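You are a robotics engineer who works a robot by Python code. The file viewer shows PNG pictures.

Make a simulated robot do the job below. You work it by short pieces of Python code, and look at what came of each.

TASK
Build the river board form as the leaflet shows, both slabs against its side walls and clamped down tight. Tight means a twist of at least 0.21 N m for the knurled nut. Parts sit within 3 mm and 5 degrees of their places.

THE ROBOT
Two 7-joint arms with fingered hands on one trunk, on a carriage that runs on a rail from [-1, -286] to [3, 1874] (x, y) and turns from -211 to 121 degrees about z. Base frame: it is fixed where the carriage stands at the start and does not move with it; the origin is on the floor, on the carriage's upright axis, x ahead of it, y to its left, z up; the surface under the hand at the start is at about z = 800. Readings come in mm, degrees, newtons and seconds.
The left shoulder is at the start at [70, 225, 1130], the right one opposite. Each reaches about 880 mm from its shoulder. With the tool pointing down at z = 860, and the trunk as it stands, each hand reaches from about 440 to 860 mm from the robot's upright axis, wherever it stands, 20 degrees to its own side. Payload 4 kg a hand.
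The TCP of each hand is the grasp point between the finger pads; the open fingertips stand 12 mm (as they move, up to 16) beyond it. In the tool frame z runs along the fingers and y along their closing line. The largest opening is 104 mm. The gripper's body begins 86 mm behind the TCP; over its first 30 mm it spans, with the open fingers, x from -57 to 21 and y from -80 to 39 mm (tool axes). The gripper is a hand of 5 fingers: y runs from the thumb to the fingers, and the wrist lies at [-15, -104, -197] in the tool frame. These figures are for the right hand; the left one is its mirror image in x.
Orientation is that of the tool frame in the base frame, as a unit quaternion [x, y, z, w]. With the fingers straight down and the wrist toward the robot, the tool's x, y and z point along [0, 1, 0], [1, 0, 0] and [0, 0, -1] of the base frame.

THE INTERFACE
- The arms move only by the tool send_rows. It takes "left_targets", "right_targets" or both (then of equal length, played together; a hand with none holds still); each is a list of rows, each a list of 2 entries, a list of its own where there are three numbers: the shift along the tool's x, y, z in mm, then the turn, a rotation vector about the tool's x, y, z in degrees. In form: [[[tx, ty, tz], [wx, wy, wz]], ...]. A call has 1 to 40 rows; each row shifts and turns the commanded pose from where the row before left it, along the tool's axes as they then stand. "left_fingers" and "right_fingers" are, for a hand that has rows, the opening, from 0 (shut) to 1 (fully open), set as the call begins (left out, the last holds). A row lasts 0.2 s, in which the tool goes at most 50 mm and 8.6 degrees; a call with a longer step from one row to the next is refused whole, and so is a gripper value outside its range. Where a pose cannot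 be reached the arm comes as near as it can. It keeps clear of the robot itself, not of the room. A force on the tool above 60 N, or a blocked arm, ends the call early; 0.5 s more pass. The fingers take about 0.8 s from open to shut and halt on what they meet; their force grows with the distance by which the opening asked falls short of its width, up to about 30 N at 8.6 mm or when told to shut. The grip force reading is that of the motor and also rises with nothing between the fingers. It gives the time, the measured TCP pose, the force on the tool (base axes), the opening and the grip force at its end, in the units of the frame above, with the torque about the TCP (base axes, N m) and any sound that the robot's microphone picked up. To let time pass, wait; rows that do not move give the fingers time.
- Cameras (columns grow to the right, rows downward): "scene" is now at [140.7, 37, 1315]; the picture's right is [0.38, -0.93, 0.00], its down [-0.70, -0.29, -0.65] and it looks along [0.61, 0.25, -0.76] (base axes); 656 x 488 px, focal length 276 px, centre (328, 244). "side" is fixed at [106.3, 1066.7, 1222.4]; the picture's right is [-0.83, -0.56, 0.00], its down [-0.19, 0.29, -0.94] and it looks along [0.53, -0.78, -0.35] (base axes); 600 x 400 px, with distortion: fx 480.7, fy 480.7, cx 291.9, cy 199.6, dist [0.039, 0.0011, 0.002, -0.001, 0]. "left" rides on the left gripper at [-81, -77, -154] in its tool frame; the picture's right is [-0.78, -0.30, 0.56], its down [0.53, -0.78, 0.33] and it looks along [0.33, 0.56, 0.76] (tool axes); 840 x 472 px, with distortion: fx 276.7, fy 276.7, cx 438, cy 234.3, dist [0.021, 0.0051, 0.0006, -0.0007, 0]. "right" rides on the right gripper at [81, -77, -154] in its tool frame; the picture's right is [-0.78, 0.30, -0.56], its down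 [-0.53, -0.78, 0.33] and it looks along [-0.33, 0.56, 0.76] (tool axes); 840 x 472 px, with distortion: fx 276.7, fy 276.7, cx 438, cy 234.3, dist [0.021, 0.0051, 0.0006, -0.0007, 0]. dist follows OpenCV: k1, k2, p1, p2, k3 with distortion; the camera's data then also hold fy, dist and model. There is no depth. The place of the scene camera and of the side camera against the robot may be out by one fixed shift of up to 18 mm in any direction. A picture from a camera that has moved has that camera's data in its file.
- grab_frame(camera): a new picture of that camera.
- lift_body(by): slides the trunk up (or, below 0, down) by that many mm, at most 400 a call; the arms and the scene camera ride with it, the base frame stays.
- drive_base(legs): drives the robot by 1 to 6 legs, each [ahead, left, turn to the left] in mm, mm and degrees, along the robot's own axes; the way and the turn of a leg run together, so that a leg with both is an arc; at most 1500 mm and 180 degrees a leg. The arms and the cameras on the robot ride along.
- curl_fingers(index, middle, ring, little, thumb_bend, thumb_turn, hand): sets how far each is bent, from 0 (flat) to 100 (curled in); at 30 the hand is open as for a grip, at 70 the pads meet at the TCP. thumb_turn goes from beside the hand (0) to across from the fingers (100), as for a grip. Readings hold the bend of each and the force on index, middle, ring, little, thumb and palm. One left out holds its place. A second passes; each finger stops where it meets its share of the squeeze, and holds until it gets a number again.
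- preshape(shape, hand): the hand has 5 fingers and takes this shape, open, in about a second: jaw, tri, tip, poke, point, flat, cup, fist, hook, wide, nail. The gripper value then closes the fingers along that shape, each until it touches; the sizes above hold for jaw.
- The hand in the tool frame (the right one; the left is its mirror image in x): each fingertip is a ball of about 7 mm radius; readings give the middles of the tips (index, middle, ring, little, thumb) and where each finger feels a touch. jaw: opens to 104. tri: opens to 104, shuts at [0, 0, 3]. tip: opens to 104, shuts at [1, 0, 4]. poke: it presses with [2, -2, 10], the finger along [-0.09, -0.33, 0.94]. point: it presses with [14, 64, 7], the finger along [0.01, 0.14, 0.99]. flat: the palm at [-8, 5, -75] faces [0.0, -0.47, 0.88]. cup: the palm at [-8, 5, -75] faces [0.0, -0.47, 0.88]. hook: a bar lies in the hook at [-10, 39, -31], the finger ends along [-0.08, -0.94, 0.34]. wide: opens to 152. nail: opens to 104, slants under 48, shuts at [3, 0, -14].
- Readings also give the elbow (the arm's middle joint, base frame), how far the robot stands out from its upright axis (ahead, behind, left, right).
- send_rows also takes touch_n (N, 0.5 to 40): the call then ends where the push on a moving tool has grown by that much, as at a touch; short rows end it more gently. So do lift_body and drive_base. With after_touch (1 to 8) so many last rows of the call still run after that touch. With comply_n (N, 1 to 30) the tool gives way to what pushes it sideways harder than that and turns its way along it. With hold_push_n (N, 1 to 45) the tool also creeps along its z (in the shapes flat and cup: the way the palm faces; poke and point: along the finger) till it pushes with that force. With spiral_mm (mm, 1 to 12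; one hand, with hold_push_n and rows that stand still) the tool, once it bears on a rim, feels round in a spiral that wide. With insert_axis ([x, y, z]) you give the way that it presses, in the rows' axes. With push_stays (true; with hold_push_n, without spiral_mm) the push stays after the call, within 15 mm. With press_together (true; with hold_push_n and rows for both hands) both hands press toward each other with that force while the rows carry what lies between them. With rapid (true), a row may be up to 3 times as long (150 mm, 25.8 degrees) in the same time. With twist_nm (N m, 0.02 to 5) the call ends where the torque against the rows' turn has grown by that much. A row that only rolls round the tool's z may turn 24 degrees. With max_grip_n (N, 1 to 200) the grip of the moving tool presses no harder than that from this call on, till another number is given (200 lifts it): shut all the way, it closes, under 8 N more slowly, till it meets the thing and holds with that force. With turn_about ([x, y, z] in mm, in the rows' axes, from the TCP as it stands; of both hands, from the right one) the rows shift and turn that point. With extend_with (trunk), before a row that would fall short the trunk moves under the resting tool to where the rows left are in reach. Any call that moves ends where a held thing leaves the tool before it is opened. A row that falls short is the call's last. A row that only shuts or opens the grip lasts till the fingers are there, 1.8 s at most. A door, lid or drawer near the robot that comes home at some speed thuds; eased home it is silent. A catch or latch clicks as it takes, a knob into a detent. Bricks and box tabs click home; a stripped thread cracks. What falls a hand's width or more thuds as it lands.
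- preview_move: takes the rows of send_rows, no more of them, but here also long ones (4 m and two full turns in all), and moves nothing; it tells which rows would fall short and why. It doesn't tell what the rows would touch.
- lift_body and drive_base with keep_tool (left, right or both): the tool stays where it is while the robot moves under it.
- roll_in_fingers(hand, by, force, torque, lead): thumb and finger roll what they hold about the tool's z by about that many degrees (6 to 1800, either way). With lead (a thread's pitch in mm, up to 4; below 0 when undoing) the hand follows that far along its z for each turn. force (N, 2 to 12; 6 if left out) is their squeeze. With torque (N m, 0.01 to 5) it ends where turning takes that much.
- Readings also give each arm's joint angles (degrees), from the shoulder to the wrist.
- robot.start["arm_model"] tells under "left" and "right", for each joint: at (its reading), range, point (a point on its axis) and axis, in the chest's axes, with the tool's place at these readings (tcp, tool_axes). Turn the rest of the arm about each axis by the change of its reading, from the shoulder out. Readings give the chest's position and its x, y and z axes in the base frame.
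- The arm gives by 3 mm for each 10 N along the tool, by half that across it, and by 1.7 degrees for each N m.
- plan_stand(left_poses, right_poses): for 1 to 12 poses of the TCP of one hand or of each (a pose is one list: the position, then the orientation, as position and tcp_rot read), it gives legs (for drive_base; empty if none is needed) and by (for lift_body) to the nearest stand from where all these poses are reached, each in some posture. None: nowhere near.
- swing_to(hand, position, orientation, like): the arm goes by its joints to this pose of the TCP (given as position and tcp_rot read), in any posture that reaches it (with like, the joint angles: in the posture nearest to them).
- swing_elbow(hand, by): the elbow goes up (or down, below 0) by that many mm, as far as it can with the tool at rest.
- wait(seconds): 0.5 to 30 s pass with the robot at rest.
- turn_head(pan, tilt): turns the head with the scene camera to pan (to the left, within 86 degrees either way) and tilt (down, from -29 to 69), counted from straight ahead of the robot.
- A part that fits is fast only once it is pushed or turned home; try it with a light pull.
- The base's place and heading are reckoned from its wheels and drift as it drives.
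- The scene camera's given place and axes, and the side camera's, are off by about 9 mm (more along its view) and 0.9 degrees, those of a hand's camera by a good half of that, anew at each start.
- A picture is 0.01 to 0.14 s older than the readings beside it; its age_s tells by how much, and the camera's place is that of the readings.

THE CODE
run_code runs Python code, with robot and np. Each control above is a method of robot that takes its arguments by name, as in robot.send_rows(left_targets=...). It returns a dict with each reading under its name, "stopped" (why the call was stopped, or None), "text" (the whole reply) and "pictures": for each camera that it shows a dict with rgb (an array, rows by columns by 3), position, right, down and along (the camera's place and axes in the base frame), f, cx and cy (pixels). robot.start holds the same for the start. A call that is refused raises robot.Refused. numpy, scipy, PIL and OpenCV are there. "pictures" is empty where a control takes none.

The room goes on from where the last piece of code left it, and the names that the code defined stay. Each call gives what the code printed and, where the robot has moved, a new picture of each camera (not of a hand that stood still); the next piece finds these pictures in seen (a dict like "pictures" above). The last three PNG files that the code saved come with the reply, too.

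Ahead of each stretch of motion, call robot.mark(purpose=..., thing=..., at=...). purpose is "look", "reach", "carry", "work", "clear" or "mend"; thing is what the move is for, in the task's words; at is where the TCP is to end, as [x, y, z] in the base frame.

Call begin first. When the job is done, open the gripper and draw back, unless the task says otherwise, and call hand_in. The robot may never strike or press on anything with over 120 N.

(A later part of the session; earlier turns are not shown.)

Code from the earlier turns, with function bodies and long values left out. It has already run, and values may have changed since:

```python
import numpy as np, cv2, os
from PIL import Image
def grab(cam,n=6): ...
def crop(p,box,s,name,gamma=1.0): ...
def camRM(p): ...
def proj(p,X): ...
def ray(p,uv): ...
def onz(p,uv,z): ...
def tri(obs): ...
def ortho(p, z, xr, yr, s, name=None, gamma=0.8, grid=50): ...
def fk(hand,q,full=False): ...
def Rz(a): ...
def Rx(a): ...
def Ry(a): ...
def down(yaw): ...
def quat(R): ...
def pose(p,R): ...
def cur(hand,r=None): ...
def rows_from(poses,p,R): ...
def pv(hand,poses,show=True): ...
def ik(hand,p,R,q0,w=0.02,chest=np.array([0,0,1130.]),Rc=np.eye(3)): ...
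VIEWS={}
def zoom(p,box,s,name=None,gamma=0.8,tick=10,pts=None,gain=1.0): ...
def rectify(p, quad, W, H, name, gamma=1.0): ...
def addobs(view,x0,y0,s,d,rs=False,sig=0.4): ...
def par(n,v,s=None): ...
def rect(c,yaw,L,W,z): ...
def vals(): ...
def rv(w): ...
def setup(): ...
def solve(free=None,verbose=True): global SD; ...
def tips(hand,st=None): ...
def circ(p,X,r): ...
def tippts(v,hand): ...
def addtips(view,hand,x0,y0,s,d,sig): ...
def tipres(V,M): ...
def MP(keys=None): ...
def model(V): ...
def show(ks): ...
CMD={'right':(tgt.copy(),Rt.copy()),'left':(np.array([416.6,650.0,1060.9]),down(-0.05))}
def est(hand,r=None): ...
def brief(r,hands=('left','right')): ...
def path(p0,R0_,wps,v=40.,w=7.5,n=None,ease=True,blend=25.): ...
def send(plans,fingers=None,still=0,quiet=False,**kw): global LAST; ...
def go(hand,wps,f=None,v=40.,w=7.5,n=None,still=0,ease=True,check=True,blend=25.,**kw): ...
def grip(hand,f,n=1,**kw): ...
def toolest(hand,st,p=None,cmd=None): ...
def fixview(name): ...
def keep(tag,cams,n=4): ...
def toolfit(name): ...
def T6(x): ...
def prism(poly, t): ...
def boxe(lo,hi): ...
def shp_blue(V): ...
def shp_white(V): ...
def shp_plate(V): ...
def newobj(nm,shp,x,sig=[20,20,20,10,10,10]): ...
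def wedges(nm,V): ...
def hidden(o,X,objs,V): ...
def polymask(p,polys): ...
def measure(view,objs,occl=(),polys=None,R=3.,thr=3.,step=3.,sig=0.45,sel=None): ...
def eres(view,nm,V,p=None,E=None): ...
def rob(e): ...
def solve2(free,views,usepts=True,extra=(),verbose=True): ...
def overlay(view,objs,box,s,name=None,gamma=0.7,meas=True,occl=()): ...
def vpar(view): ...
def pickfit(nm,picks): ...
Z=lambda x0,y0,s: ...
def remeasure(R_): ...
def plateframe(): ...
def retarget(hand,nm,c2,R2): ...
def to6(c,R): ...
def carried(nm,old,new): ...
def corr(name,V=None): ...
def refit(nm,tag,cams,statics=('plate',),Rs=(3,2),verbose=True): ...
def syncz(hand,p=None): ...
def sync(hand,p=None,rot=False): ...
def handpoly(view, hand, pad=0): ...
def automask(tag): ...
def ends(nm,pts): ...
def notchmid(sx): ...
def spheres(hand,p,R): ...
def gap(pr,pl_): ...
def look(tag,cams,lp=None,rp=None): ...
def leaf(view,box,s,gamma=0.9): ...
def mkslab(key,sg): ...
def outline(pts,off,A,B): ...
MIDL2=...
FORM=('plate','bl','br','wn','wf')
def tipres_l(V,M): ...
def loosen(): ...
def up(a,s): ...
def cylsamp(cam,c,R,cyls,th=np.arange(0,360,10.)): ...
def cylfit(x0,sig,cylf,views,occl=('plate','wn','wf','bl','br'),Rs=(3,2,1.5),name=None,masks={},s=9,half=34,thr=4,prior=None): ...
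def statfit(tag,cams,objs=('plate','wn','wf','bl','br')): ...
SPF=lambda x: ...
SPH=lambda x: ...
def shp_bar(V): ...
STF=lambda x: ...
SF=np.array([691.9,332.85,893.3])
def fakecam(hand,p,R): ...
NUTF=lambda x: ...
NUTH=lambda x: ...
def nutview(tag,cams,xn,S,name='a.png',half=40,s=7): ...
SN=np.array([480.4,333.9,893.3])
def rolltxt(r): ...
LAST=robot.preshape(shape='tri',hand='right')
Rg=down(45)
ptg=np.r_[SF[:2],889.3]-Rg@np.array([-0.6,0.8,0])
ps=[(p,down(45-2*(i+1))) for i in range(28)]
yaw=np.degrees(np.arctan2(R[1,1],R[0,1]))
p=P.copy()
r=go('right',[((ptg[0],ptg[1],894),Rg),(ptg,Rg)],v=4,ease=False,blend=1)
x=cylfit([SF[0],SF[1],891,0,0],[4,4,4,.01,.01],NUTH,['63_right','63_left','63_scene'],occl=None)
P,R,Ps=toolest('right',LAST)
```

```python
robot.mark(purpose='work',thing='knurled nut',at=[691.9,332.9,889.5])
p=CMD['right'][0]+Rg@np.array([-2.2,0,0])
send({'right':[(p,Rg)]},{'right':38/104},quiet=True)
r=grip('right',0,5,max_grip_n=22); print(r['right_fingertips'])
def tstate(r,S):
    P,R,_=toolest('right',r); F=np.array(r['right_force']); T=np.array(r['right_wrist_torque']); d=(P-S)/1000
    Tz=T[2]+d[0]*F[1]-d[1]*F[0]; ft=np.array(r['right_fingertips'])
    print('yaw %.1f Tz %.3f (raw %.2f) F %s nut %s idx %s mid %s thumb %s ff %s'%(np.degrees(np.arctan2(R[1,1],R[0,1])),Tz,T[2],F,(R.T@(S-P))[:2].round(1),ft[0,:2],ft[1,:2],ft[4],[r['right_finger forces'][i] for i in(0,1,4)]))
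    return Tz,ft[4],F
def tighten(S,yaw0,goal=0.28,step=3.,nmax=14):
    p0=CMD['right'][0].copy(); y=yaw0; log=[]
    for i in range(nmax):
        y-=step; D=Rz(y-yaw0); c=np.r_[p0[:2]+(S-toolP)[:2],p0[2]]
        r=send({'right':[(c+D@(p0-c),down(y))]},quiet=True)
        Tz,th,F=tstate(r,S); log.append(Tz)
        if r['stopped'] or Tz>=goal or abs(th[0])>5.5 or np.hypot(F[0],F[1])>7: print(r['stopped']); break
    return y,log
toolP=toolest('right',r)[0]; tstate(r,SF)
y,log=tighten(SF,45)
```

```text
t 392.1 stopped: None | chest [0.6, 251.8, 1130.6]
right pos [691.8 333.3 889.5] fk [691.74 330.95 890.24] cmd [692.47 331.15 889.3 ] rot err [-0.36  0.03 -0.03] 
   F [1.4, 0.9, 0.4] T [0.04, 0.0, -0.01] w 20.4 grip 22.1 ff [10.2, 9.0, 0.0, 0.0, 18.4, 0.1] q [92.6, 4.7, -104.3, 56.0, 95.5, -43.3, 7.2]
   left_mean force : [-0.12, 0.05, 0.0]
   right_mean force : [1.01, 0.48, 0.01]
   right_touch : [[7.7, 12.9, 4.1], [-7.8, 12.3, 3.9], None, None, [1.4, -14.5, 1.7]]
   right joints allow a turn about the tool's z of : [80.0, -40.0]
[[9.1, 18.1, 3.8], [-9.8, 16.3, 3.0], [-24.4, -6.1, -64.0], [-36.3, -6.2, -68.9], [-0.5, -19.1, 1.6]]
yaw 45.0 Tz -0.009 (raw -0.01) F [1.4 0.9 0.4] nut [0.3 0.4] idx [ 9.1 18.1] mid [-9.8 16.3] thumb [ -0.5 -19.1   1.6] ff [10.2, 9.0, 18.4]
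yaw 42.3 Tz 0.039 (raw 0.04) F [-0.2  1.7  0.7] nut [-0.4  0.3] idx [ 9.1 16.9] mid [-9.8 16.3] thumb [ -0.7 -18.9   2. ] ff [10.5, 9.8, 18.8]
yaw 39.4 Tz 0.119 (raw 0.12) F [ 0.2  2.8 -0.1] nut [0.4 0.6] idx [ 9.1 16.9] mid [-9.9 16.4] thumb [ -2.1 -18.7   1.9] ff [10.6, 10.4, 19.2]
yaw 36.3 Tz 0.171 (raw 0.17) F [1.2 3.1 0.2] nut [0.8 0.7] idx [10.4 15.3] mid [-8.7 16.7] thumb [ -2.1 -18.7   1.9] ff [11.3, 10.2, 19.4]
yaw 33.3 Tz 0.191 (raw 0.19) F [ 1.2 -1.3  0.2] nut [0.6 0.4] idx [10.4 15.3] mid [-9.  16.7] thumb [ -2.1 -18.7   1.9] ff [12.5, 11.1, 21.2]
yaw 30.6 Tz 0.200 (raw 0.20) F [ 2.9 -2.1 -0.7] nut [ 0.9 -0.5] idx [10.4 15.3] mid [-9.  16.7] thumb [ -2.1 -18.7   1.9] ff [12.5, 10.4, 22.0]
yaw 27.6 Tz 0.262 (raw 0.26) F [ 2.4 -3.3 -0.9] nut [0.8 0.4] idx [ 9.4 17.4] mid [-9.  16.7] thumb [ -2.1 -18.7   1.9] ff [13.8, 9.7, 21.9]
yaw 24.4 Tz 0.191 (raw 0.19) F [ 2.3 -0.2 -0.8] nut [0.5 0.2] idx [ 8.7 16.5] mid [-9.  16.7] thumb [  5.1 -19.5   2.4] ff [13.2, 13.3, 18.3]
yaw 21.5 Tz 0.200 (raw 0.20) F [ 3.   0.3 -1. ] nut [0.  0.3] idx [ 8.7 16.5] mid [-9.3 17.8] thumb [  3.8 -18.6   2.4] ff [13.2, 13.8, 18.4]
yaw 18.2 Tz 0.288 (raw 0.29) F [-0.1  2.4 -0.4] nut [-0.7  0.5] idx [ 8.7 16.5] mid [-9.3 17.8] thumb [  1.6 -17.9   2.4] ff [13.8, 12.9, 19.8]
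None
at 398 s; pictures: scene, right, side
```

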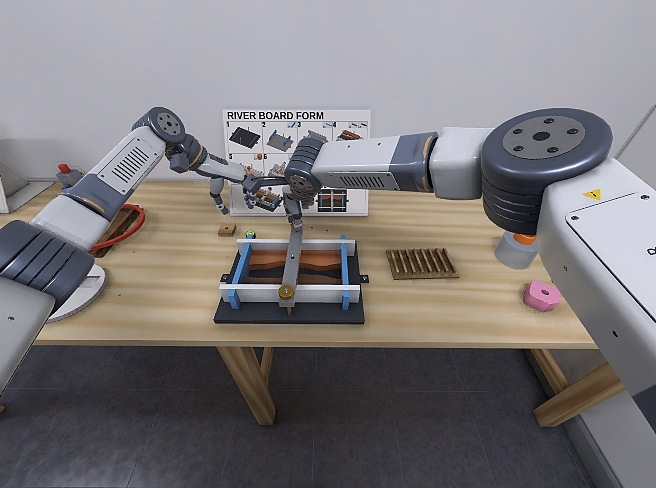

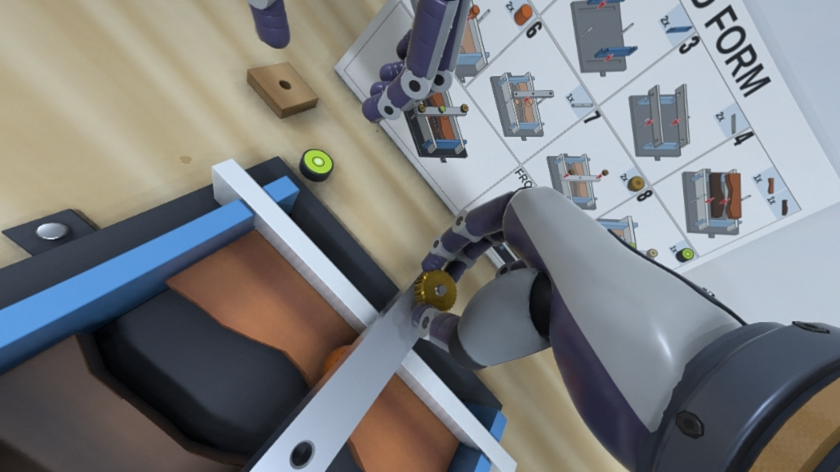

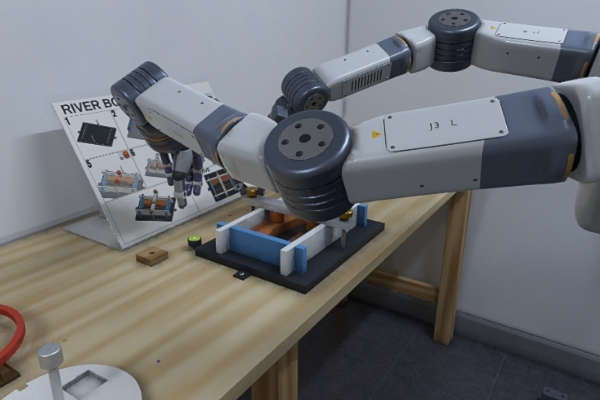

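```python
L=[]
for i in range(4):
    LAST=robot.wait(seconds=0.5); L.append(tstate(LAST,SF)[0])
print(np.mean(L))
```

```text
yaw 18.2 Tz 0.188 (raw 0.19) F [ 1.   2.9 -0.5] nut [-0.7  0.4] idx [ 8.7 15.4] mid [-9.3 17.8] thumb [  1.9 -19.2   1.7] ff [13.7, 12.8, 19.3]
yaw 18.2 Tz 0.147 (raw 0.15) F [ 0.9  3.2 -1.2] nut [-0.7  0.4] idx [ 8.7 15.4] mid [-9.3 17.8] thumb [  1.9 -19.2   1.7] ff [13.7, 12.6, 19.3]
yaw 18.1 Tz 0.197 (raw 0.20) F [ 0.3  4.  -0.9] nut [-0.7  0.5] idx [ 9.1 16.1] mid [-9.3 17.8] thumb [  1.2 -18.2   1.9] ff [13.1, 13.5, 19.6]
yaw 18.1 Tz 0.138 (raw 0.14) F [-0.4  2.8 -1. ] nut [-1.1  0.6] idx [ 9.1 16.1] mid [-9.3 17.8] thumb [  1.2 -18.2   1.9] ff [13.0, 13.5, 19.5]
0.16746427090155583
at 400 s; pictures: scene, side
```

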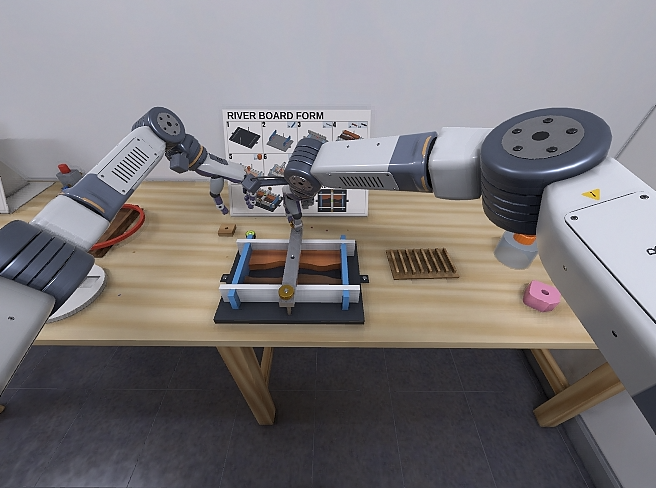

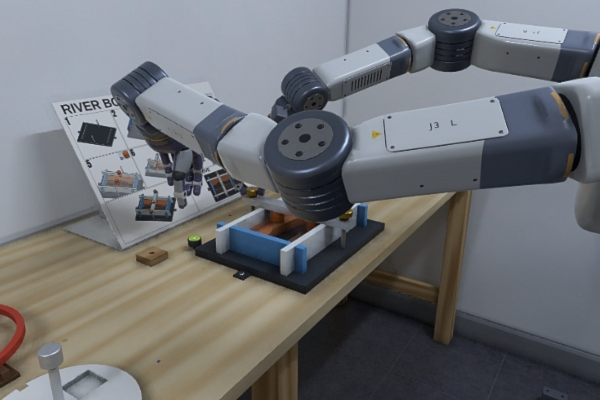

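```python
look('64',('right','left','scene'),lp=MIDL2)
statfit('64',('left','right'),objs=FORM+('bar',))
def unwrap(view,c,az0,az1,s=5):
    p=corr(view); az=np.radians(np.arange(az0,az1,1/s)); 
    rr=np.r_[np.linspace(11,14.7,22),np.full(55,14.7)]; zz=np.r_[np.zeros(16),np.linspace(0,-1,6),np.linspace(-1,-10.5,55)]
    X=np.stack([c[0]+rr[:,None]*np.cos(az),c[1]+rr[:,None]*np.sin(az),c[2]+zz[:,None]+0*az],-1); uv=proj(p,X).astype(np.float32)
    a=cv2.remap(p['rgb'].astype(np.float32),uv[...,0],uv[...,1],cv2.INTER_CUBIC); a=np.ascontiguousarray(np.clip(a*1.7,0,255).astype(np.uint8))
    for d in range(int(np.ceil(az0/10)*10),int(az1),10): cv2.line(a,(int((d-az0)*s),0),(int((d-az0)*s),6),(255,0,0),1)
    cv2.putText(a,view,(4,70),0,0.5,(255,255,255),1); return a
c=np.array([691.95,332.85,890.7])
Image.fromarray(np.vstack([unwrap(v,c,40,250,6) for v in('59_left','60_left','61_left','63_left','64_left','59_right','60_right','61_right','62_right','63_right','64_right')])).save('a.png')
```

```text
64_left/plate n290 med0.50 | 64_left/bl n208 med0.20 | 64_left/br n40 med0.32 | 64_left/wn n3 med1.48 | 64_left/wf n159 med0.43 | 64_left/bar n435 med0.11
64_left [-0.42  0.98 -0.35 -0.06  0.04  0.  ]
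64_right/plate n268 med0.12 | 64_right/bl n296 med0.13 | 64_right/br n37 med0.14 | 64_right/wf n204 med0.05 | 64_right/bar n374 med0.17
64_right [-0.68 -0.04  0.1  -0.08  0.01 -0.02]
at 400 s; pictures: a.png
```

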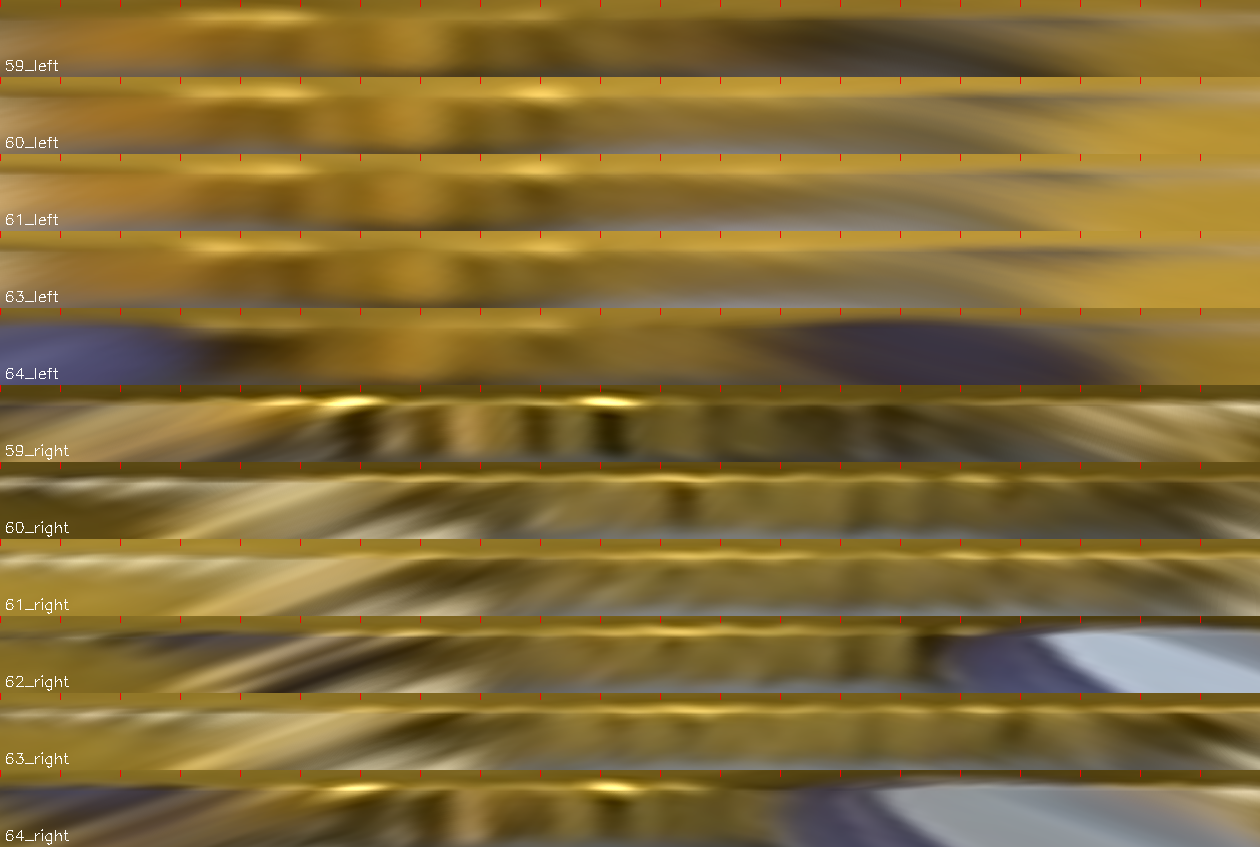

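```python
r=grip('right',0,2,max_grip_n=200,quiet=True); tstate(r,SF); print(r['right_finger_force'])
y0=np.degrees(np.arctan2(CMD['right'][1][1,1],CMD['right'][1][0,1])); toolP=toolest('right',r)[0]
y,log=tighten(SF,y0,goal=0.30,step=4.,nmax=3)
```

```text
yaw 18.1 Tz 0.138 (raw 0.14) F [-0.1  2.8 -1.6] nut [-1.7  0.4] idx [ 8.3 14. ] mid [-7.9 16.6] thumb [  1.2 -18.2   1.9] ff [17.3, 18.4, 25.4]
30.4
yaw 14.4 Tz 0.147 (raw 0.15) F [0.  3.2 0. ] nut [-2.   0.4] idx [ 8.3 14. ] mid [-7.9 16.6] thumb [ -0.3 -19.9   1.6] ff [18.0, 19.8, 26.0]
yaw 10.3 Tz 0.204 (raw 0.21) F [0.5 4.5 0.3] nut [-2.6  0.7] idx [ 8.3 14. ] mid [-7.9 18.6] thumb [ -1.8 -17.9   2.2] ff [18.0, 19.6, 26.4]
yaw 6.5 Tz 0.333 (raw 0.34) F [-1.4  4.8  0.6] nut [-3.4  2. ] idx [10. 14.] mid [-12.4  16.8] thumb [ -2.8 -18.2   2.1] ff [16.9, 13.6, 27.1]
None
at 402 s; pictures: scene, right, side
```

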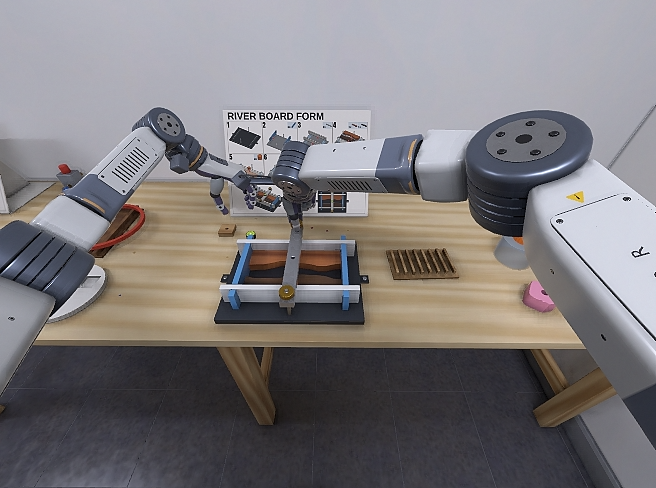

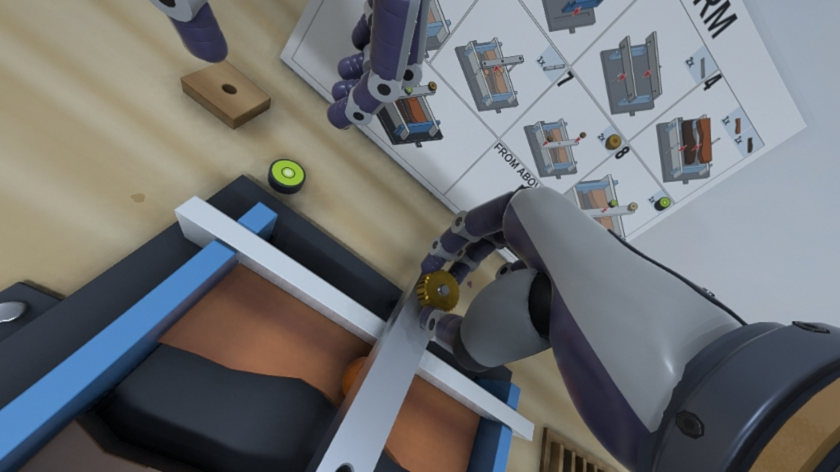

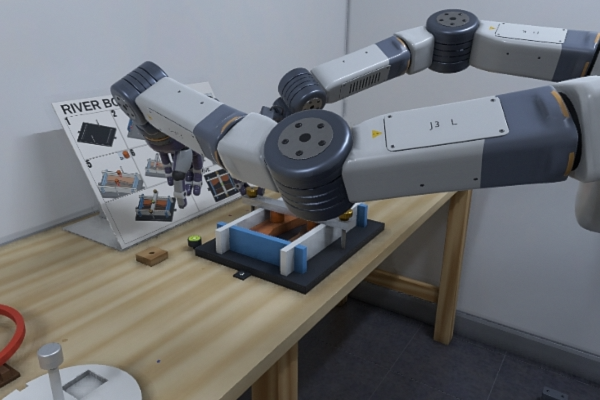

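```python
look('65',('right','left'),lp=MIDL2)
for i in range(2):
    LAST=robot.wait(seconds=0.5); tstate(LAST,SF)
statfit('65',('left','right'),objs=FORM+('bar',))
Image.fromarray(np.vstack([unwrap(v,c,40,250,6) for v in('59_left','63_left','64_left','65_left','59_right','64_right','65_right')])).save('a.png')
```

```text
yaw 6.4 Tz 0.279 (raw 0.28) F [1.3 1.1 0.9] nut [0.1 1.1] idx [11.3 14.7] mid [-6.  16.8] thumb [ -0.1 -18.1   1.8] ff [24.0, 22.4, 28.9]
yaw 6.3 Tz 0.248 (raw 0.25) F [0.5 1.7 0.1] nut [0.2 1.3] idx [11.3 14.7] mid [-6.  16.8] thumb [ -0.1 -18.1   1.8] ff [23.9, 22.4, 29.3]
65_left/plate n298 med0.52 | 65_left/bl n208 med0.19 | 65_left/br n34 med0.31 | 65_left/wn n6 med1.68 | 65_left/wf n139 med0.48 | 65_left/bar n425 med0.10
65_left [-0.39  0.72 -0.08 -0.06  0.04 -0.03]
65_right/plate n249 med0.11 | 65_right/bl n328 med0.11 | 65_right/br n64 med0.13 | 65_right/wf n227 med0.07 | 65_right/bar n350 med0.18
65_right [-0.11  0.08  0.17 -0.09  0.03 -0.06]
at 403 s; pictures: scene, side, a.png
```

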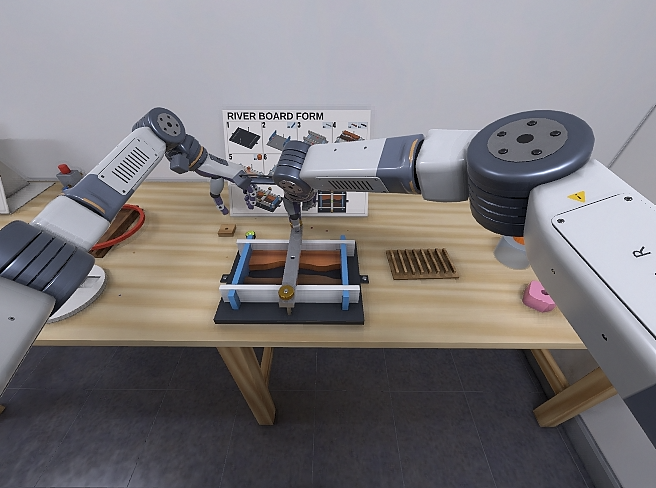

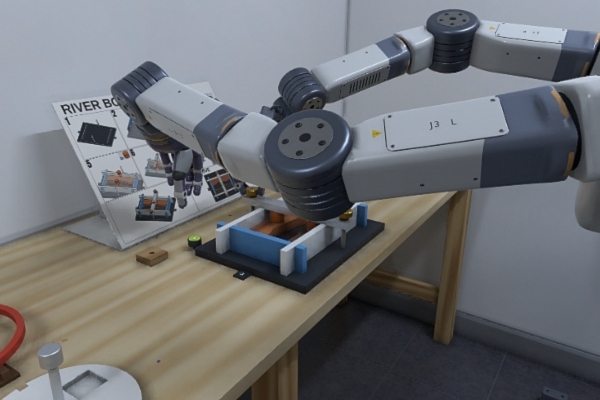

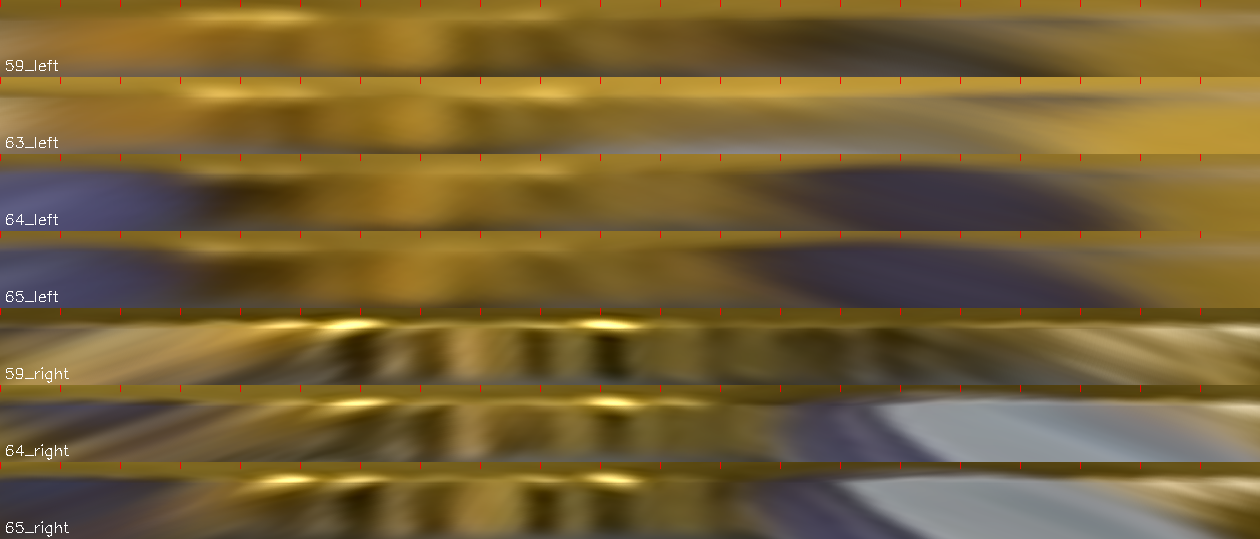

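```python
robot.mark(purpose='clear',thing='knurled nut',at=[691.9,332.9,915])
r=grip('right',46/104,2,quiet=True)
P,R,Ps=toolest('right',r); print(P,CMD['right'][0]); CMD['right']=(P,CMD['right'][1]); R1=CMD['right'][1]
Rn=down(55); pn=np.r_[SN[:2],890.0]-Rn@np.array([0.6,0.6,0])
robot.mark(purpose='reach',thing='knurled nut',at=list(pn))
r=go('right',[((P[0],P[1],914),R1),((660,332,925),down(14)),((505,333,925),down(50)),((pn[0],pn[1],914),Rn),((pn[0],pn[1],900),Rn)],v=30,blend=10)
look('66',('right','left','scene'),lp=MIDL2)
refit('bar','66',('left','right','scene'),statics=FORM,Rs=(3,2),verbose=False)
x=cylfit([SN[0],SN[1],891.2,0,0],[1,1,4,.01,.01],NUTH,['66_right','66_scene'],occl=None)
P,R,Ps=toolest('right',LAST); print('nut in tool',R.T@(x[:3]-P))
Image.fromarray(np.hstack([zoom(VIEWS[k],(380,220,500,370),5) for k in('66_right','63_right')])).save('a.png')
```

```text
[692.41 331.49 889.04] [692.56 331.41 889.3 ]
t 408.0 stopped: None | chest [0.5, 252.9, 1128.4]
right pos [479.5 332.6 900.3] fk [479.48 333.69 900.22] cmd [480.55 333.06 900.  ] rot err [-0.4   0.25 -0.06] 
   F [0.9, 0.5, 0.1] T [0.0, -0.02, 0.0] w 47.0 grip 0.0 ff [0.0, 0.0, 0.0, 0.0, 0.0, 0.0] q [102.1, 18.8, -108.6, 107.9, 70.1, -43.5, 46.1]
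   right joints allow a turn about the tool's z of : [150.0, -180.0]
bar in plate frame [ 1.3  -0.99 58.11 -1.09  0.38 -0.58]
fit [480.45 333.74 890.95  -0.     0.  ] +- [0.55 0.13 0.82 0.01 0.01] 66_right n98 med0.38 | 66_scene n108 med0.28
nut in tool [-0.29  1.25  9.3 ]
at 408 s; pictures: scene, right, side, a.png
```

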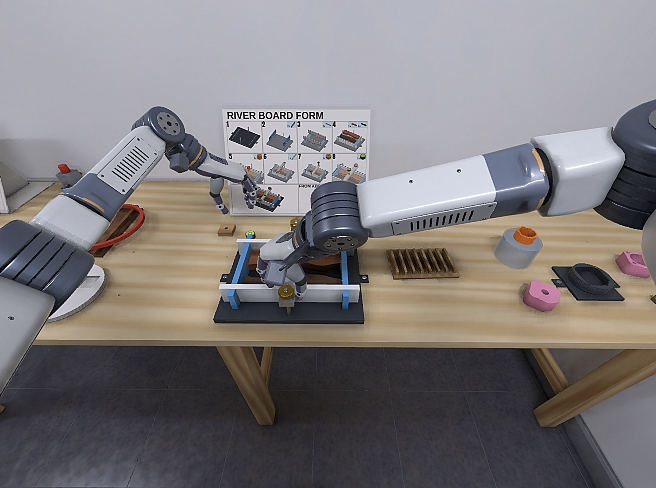

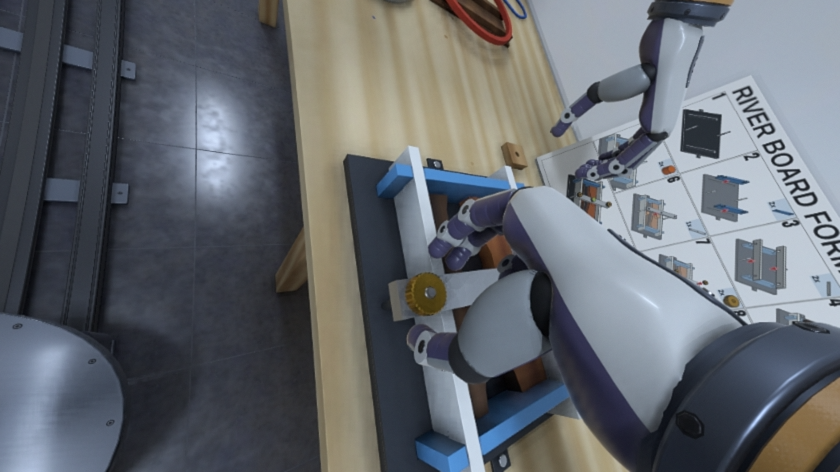

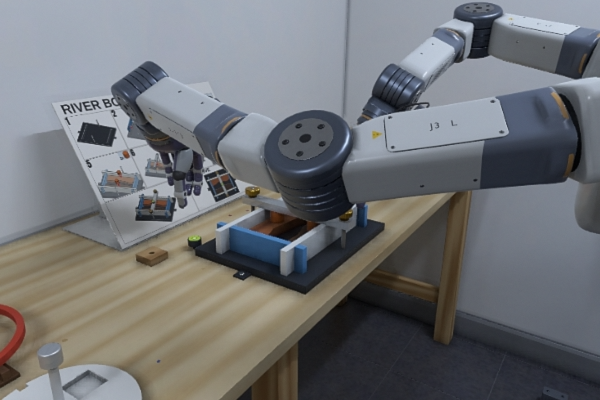

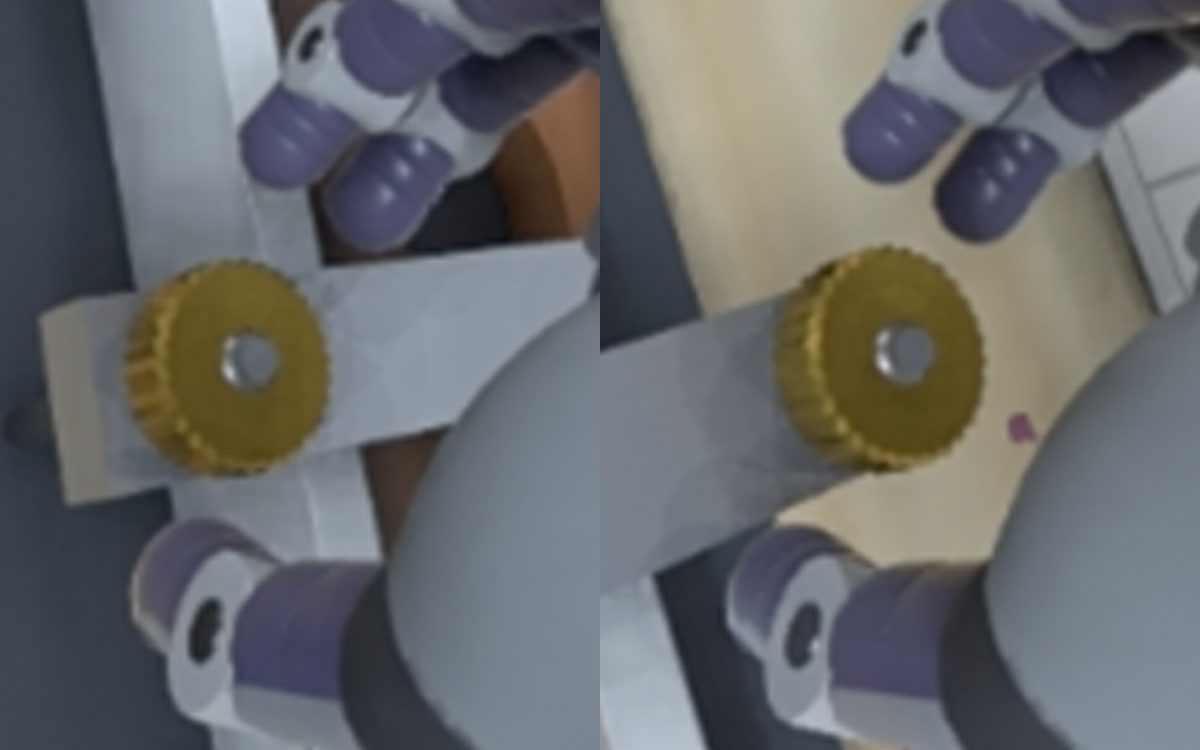

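```python
p=CMD['right'][0]+Rn@np.array([-0.9,0.6,0]); p[2]=889.4
go('right',[(p,Rn)],f=40/104,v=5,ease=False,quiet=True)
robot.mark(purpose='work',thing='knurled nut',at=list(p))
r=grip('right',0,5,max_grip_n=26,quiet=True); tstate(r,SN); print(r['right_finger_force'])
toolP=toolest('right',r)[0]; cc=np.r_[p[:2]+(SN-toolP)[:2],p[2]]
ps=[(cc+Rz(-3.5*(i+1))@(p-cc),down(55-3.5*(i+1))) for i in range(26)]
t=robot.preview_move(right_targets=rows_from(ps,*CMD['right']))['text']; print(t[:150]); assert 'fall short' not in t
r=send({'right':ps},twist_nm=0.17)
tstate(r,SN)
```

```text
yaw 54.9 Tz 0.022 (raw 0.02) F [1.3 0.3 0.3] nut [1.  0.7] idx [ 8.9 16.8] mid [-8.9 15.1] thumb [ -0.3 -19.8   1.9] ff [10.4, 9.1, 17.5]
19.4
every row is in reach
right fingertips at the last pose, as now bent (base frame): [[498.0, 330.0, 887.0], [486.0, 317.0, 888.0], [459.0, 317.0, 953.0
t 413.0 stopped: stopped in row 6 (right hand): the torque grew by the amount asked; the commanded pose is now the measured one | chest [0.7, 252.9, 1131.5]
right pos [480.1 333.4 890. ] fk [480.06 333.78 890.07] cmd [479.99 333.8  889.4 ] rot err [ 0.11  0.33 74.82] 
   F [-0.5, 0.2, -0.3] T [-0.01, -0.01, 0.15] w 18.1 grip 25.8 ff [14.0, 10.8, 0.1, 0.1, 22.8, 0.0] q [99.7, 16.3, -107.8, 110.2, 57.8, -54.5, 69.7]
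   right_touch : [[6.6, 11.9, 3.9], [-7.9, 12.0, 3.5], None, None, [-3.2, -13.5, 2.2]]
   right joints allow a turn about the tool's z of : [130.0, -200.0]
   stopped in row 6 (right hand) : the torque grew by the amount asked; the commanded pose is now the measured one
yaw 38.8 Tz 0.150 (raw 0.15) F [-0.5  0.2 -0.3] nut [0.2 0.6] idx [ 9.6 14.9] mid [-9.8 15.4] thumb [ -3.7 -19.1   1.9] ff [14.0, 10.8, 22.8]
at 413 s; pictures: scene, right, side
```

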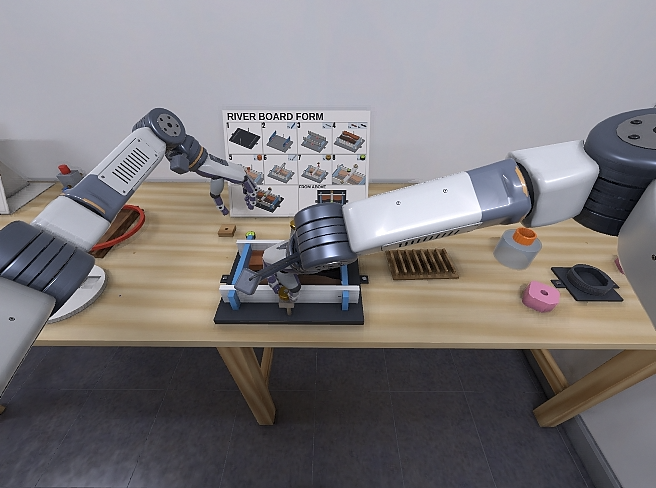

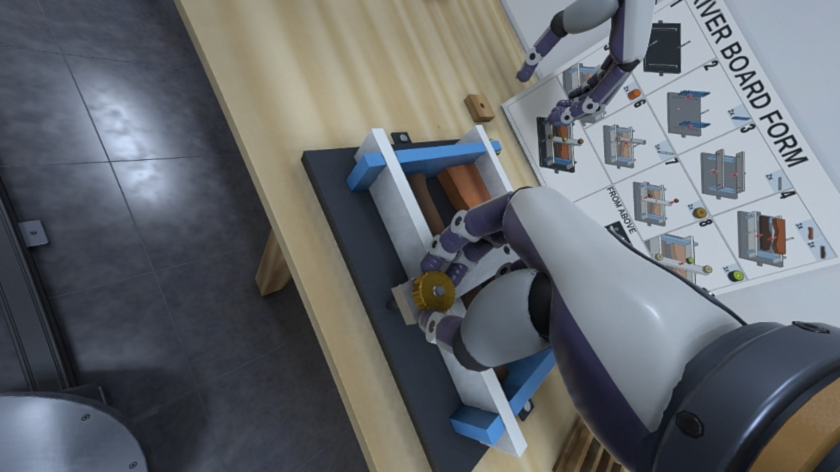

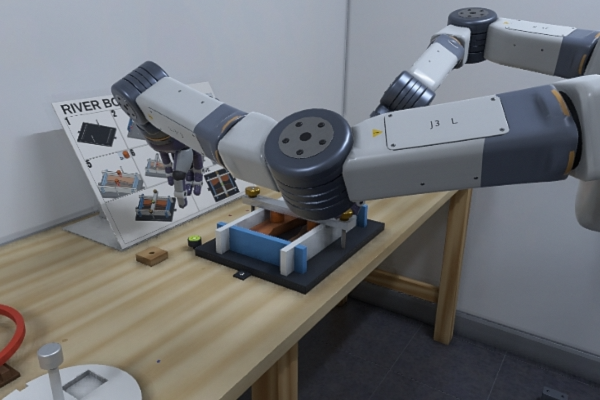

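```python
P,R,Ps=toolest('right',LAST); y0=np.degrees(np.arctan2(R[1,1],R[0,1])); CMD['right']=(P,down(y0))
look('67',('right',))
r=grip('right',0,1,max_grip_n=200,quiet=True); tstate(r,SN); print(r['right_finger_force'])
toolP=toolest('right',r)[0]
y,log=tighten(SN,y0,goal=0.30,step=4.,nmax=8)
```

```text
yaw 38.9 Tz 0.211 (raw 0.21) F [ 1.2 -0.9  0.2] nut [0.1 0.6] idx [ 8.8 16.2] mid [-8.1 14.7] thumb [ -3.2 -19.5   2.3] ff [20.8, 17.7, 27.3]
29.9
yaw 34.6 Tz 0.290 (raw 0.29) F [ 1.   0.4 -0.1] nut [0.3 0.6] idx [ 8.8 16.2] mid [-8.1 14.7] thumb [ -3.2 -19.5   2.3] ff [20.6, 16.7, 27.7]
yaw 31.1 Tz 0.261 (raw 0.26) F [ 0.7 -1.  -0.4] nut [0.4 0.5] idx [ 8.8 16.2] mid [-8.1 14.7] thumb [ -1.9 -19.7   2. ] ff [20.3, 16.6, 28.8]
yaw 26.9 Tz 0.251 (raw 0.25) F [ 0.9 -1.4  0. ] nut [1.2 0.6] idx [11.3 14.3] mid [-9.8 14.3] thumb [ -1.4 -19.5   2.4] ff [16.2, 12.3, 27.1]
yaw 22.8 Tz 0.279 (raw 0.28) F [-0.1 -3.7  0.4] nut [1.3 0.3] idx [11.3 14.3] mid [-9.8 14.3] thumb [ -1.4 -19.5   2.4] ff [16.1, 13.1, 28.2]
yaw 18.9 Tz 0.289 (raw 0.29) F [-0.2 -2.7 -0.8] nut [1.1 0.2] idx [11.3 14.3] mid [-9.8 14.3] thumb [ -1.4 -19.5   2.4] ff [16.1, 13.3, 28.6]
yaw 15.1 Tz 0.360 (raw 0.36) F [-0.8  0.3  0.1] nut [-0.2  0.9] idx [ 8.4 16.2] mid [-10.6  15.6] thumb [ -1.4 -19.5   2.4] ff [20.9, 13.5, 28.3]
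None
at 417 s; pictures: scene, right, side
```

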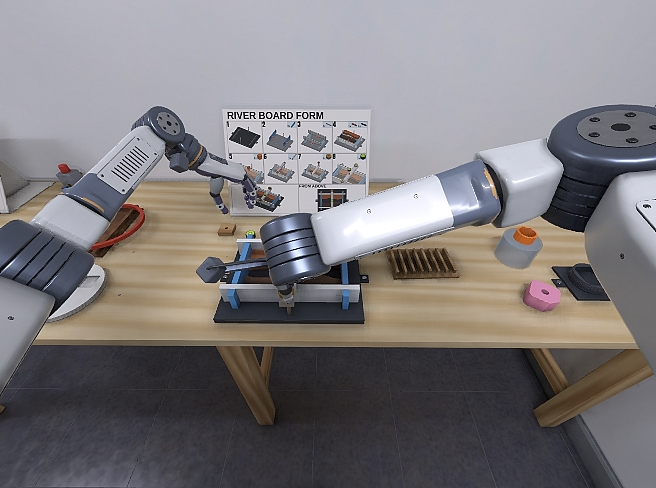

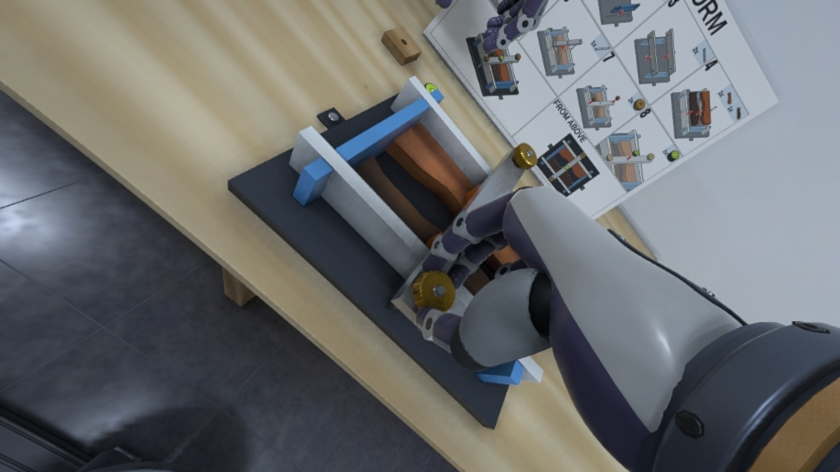

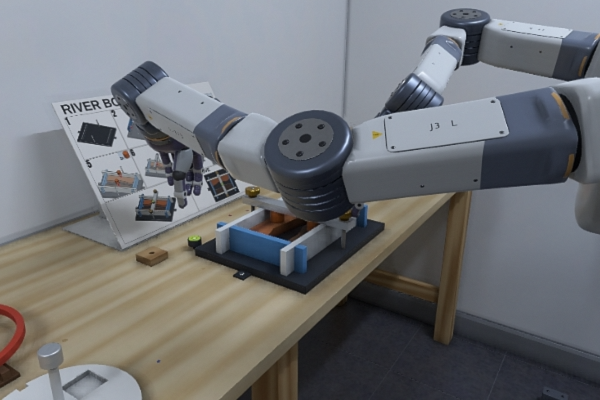

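```python
LVF=lambda x:[(x[5],0,-x[6])]
lv_=cylfit([728.6,466.8,821.8,0,0,12,12],[3,3,3,5,5,3,3],LVF,['42_left','56_left','65_right','58_right','38_left','50_side'],name='a.png',half=26,s=9)
a=ortho(corr('63_right'),873.4,(570,604),(316,350),16,None,0.7,5); b=ortho(corr('63_left'),873.4,(570,604),(316,350),16,None,0.7,5)
c_=ortho(corr('65_right'),873.4,(570,604),(316,350),16,None,0.7,5); d=ortho(corr('61_right'),873.4,(570,604),(316,350),16,None,0.7,5)
Image.fromarray(np.vstack([np.hstack([a,b]),np.hstack([c_,d])])).save('b.png')
a=leaf('56_right',(305,110,415,210),7); b=zoom(VIEWS['50_side'],(175,220,225,265),15.56)
Image.fromarray(np.hstack([a,b[:700]])).save('c.png')
```

```text
fit [727.88 467.   822.75  -0.04   4.3   11.68  13.96] +- [0.12 0.08 0.2  0.73 0.78 0.06 0.34] 42_left n55 med0.34 | 56_left n64 med0.38 | 65_right n60 med0.39 | 58_right n60 med0.32 | 38_left n58 med0.39 | 50_side n60 med0.47
at 417 s; pictures: a.png, b.png, c.png
```

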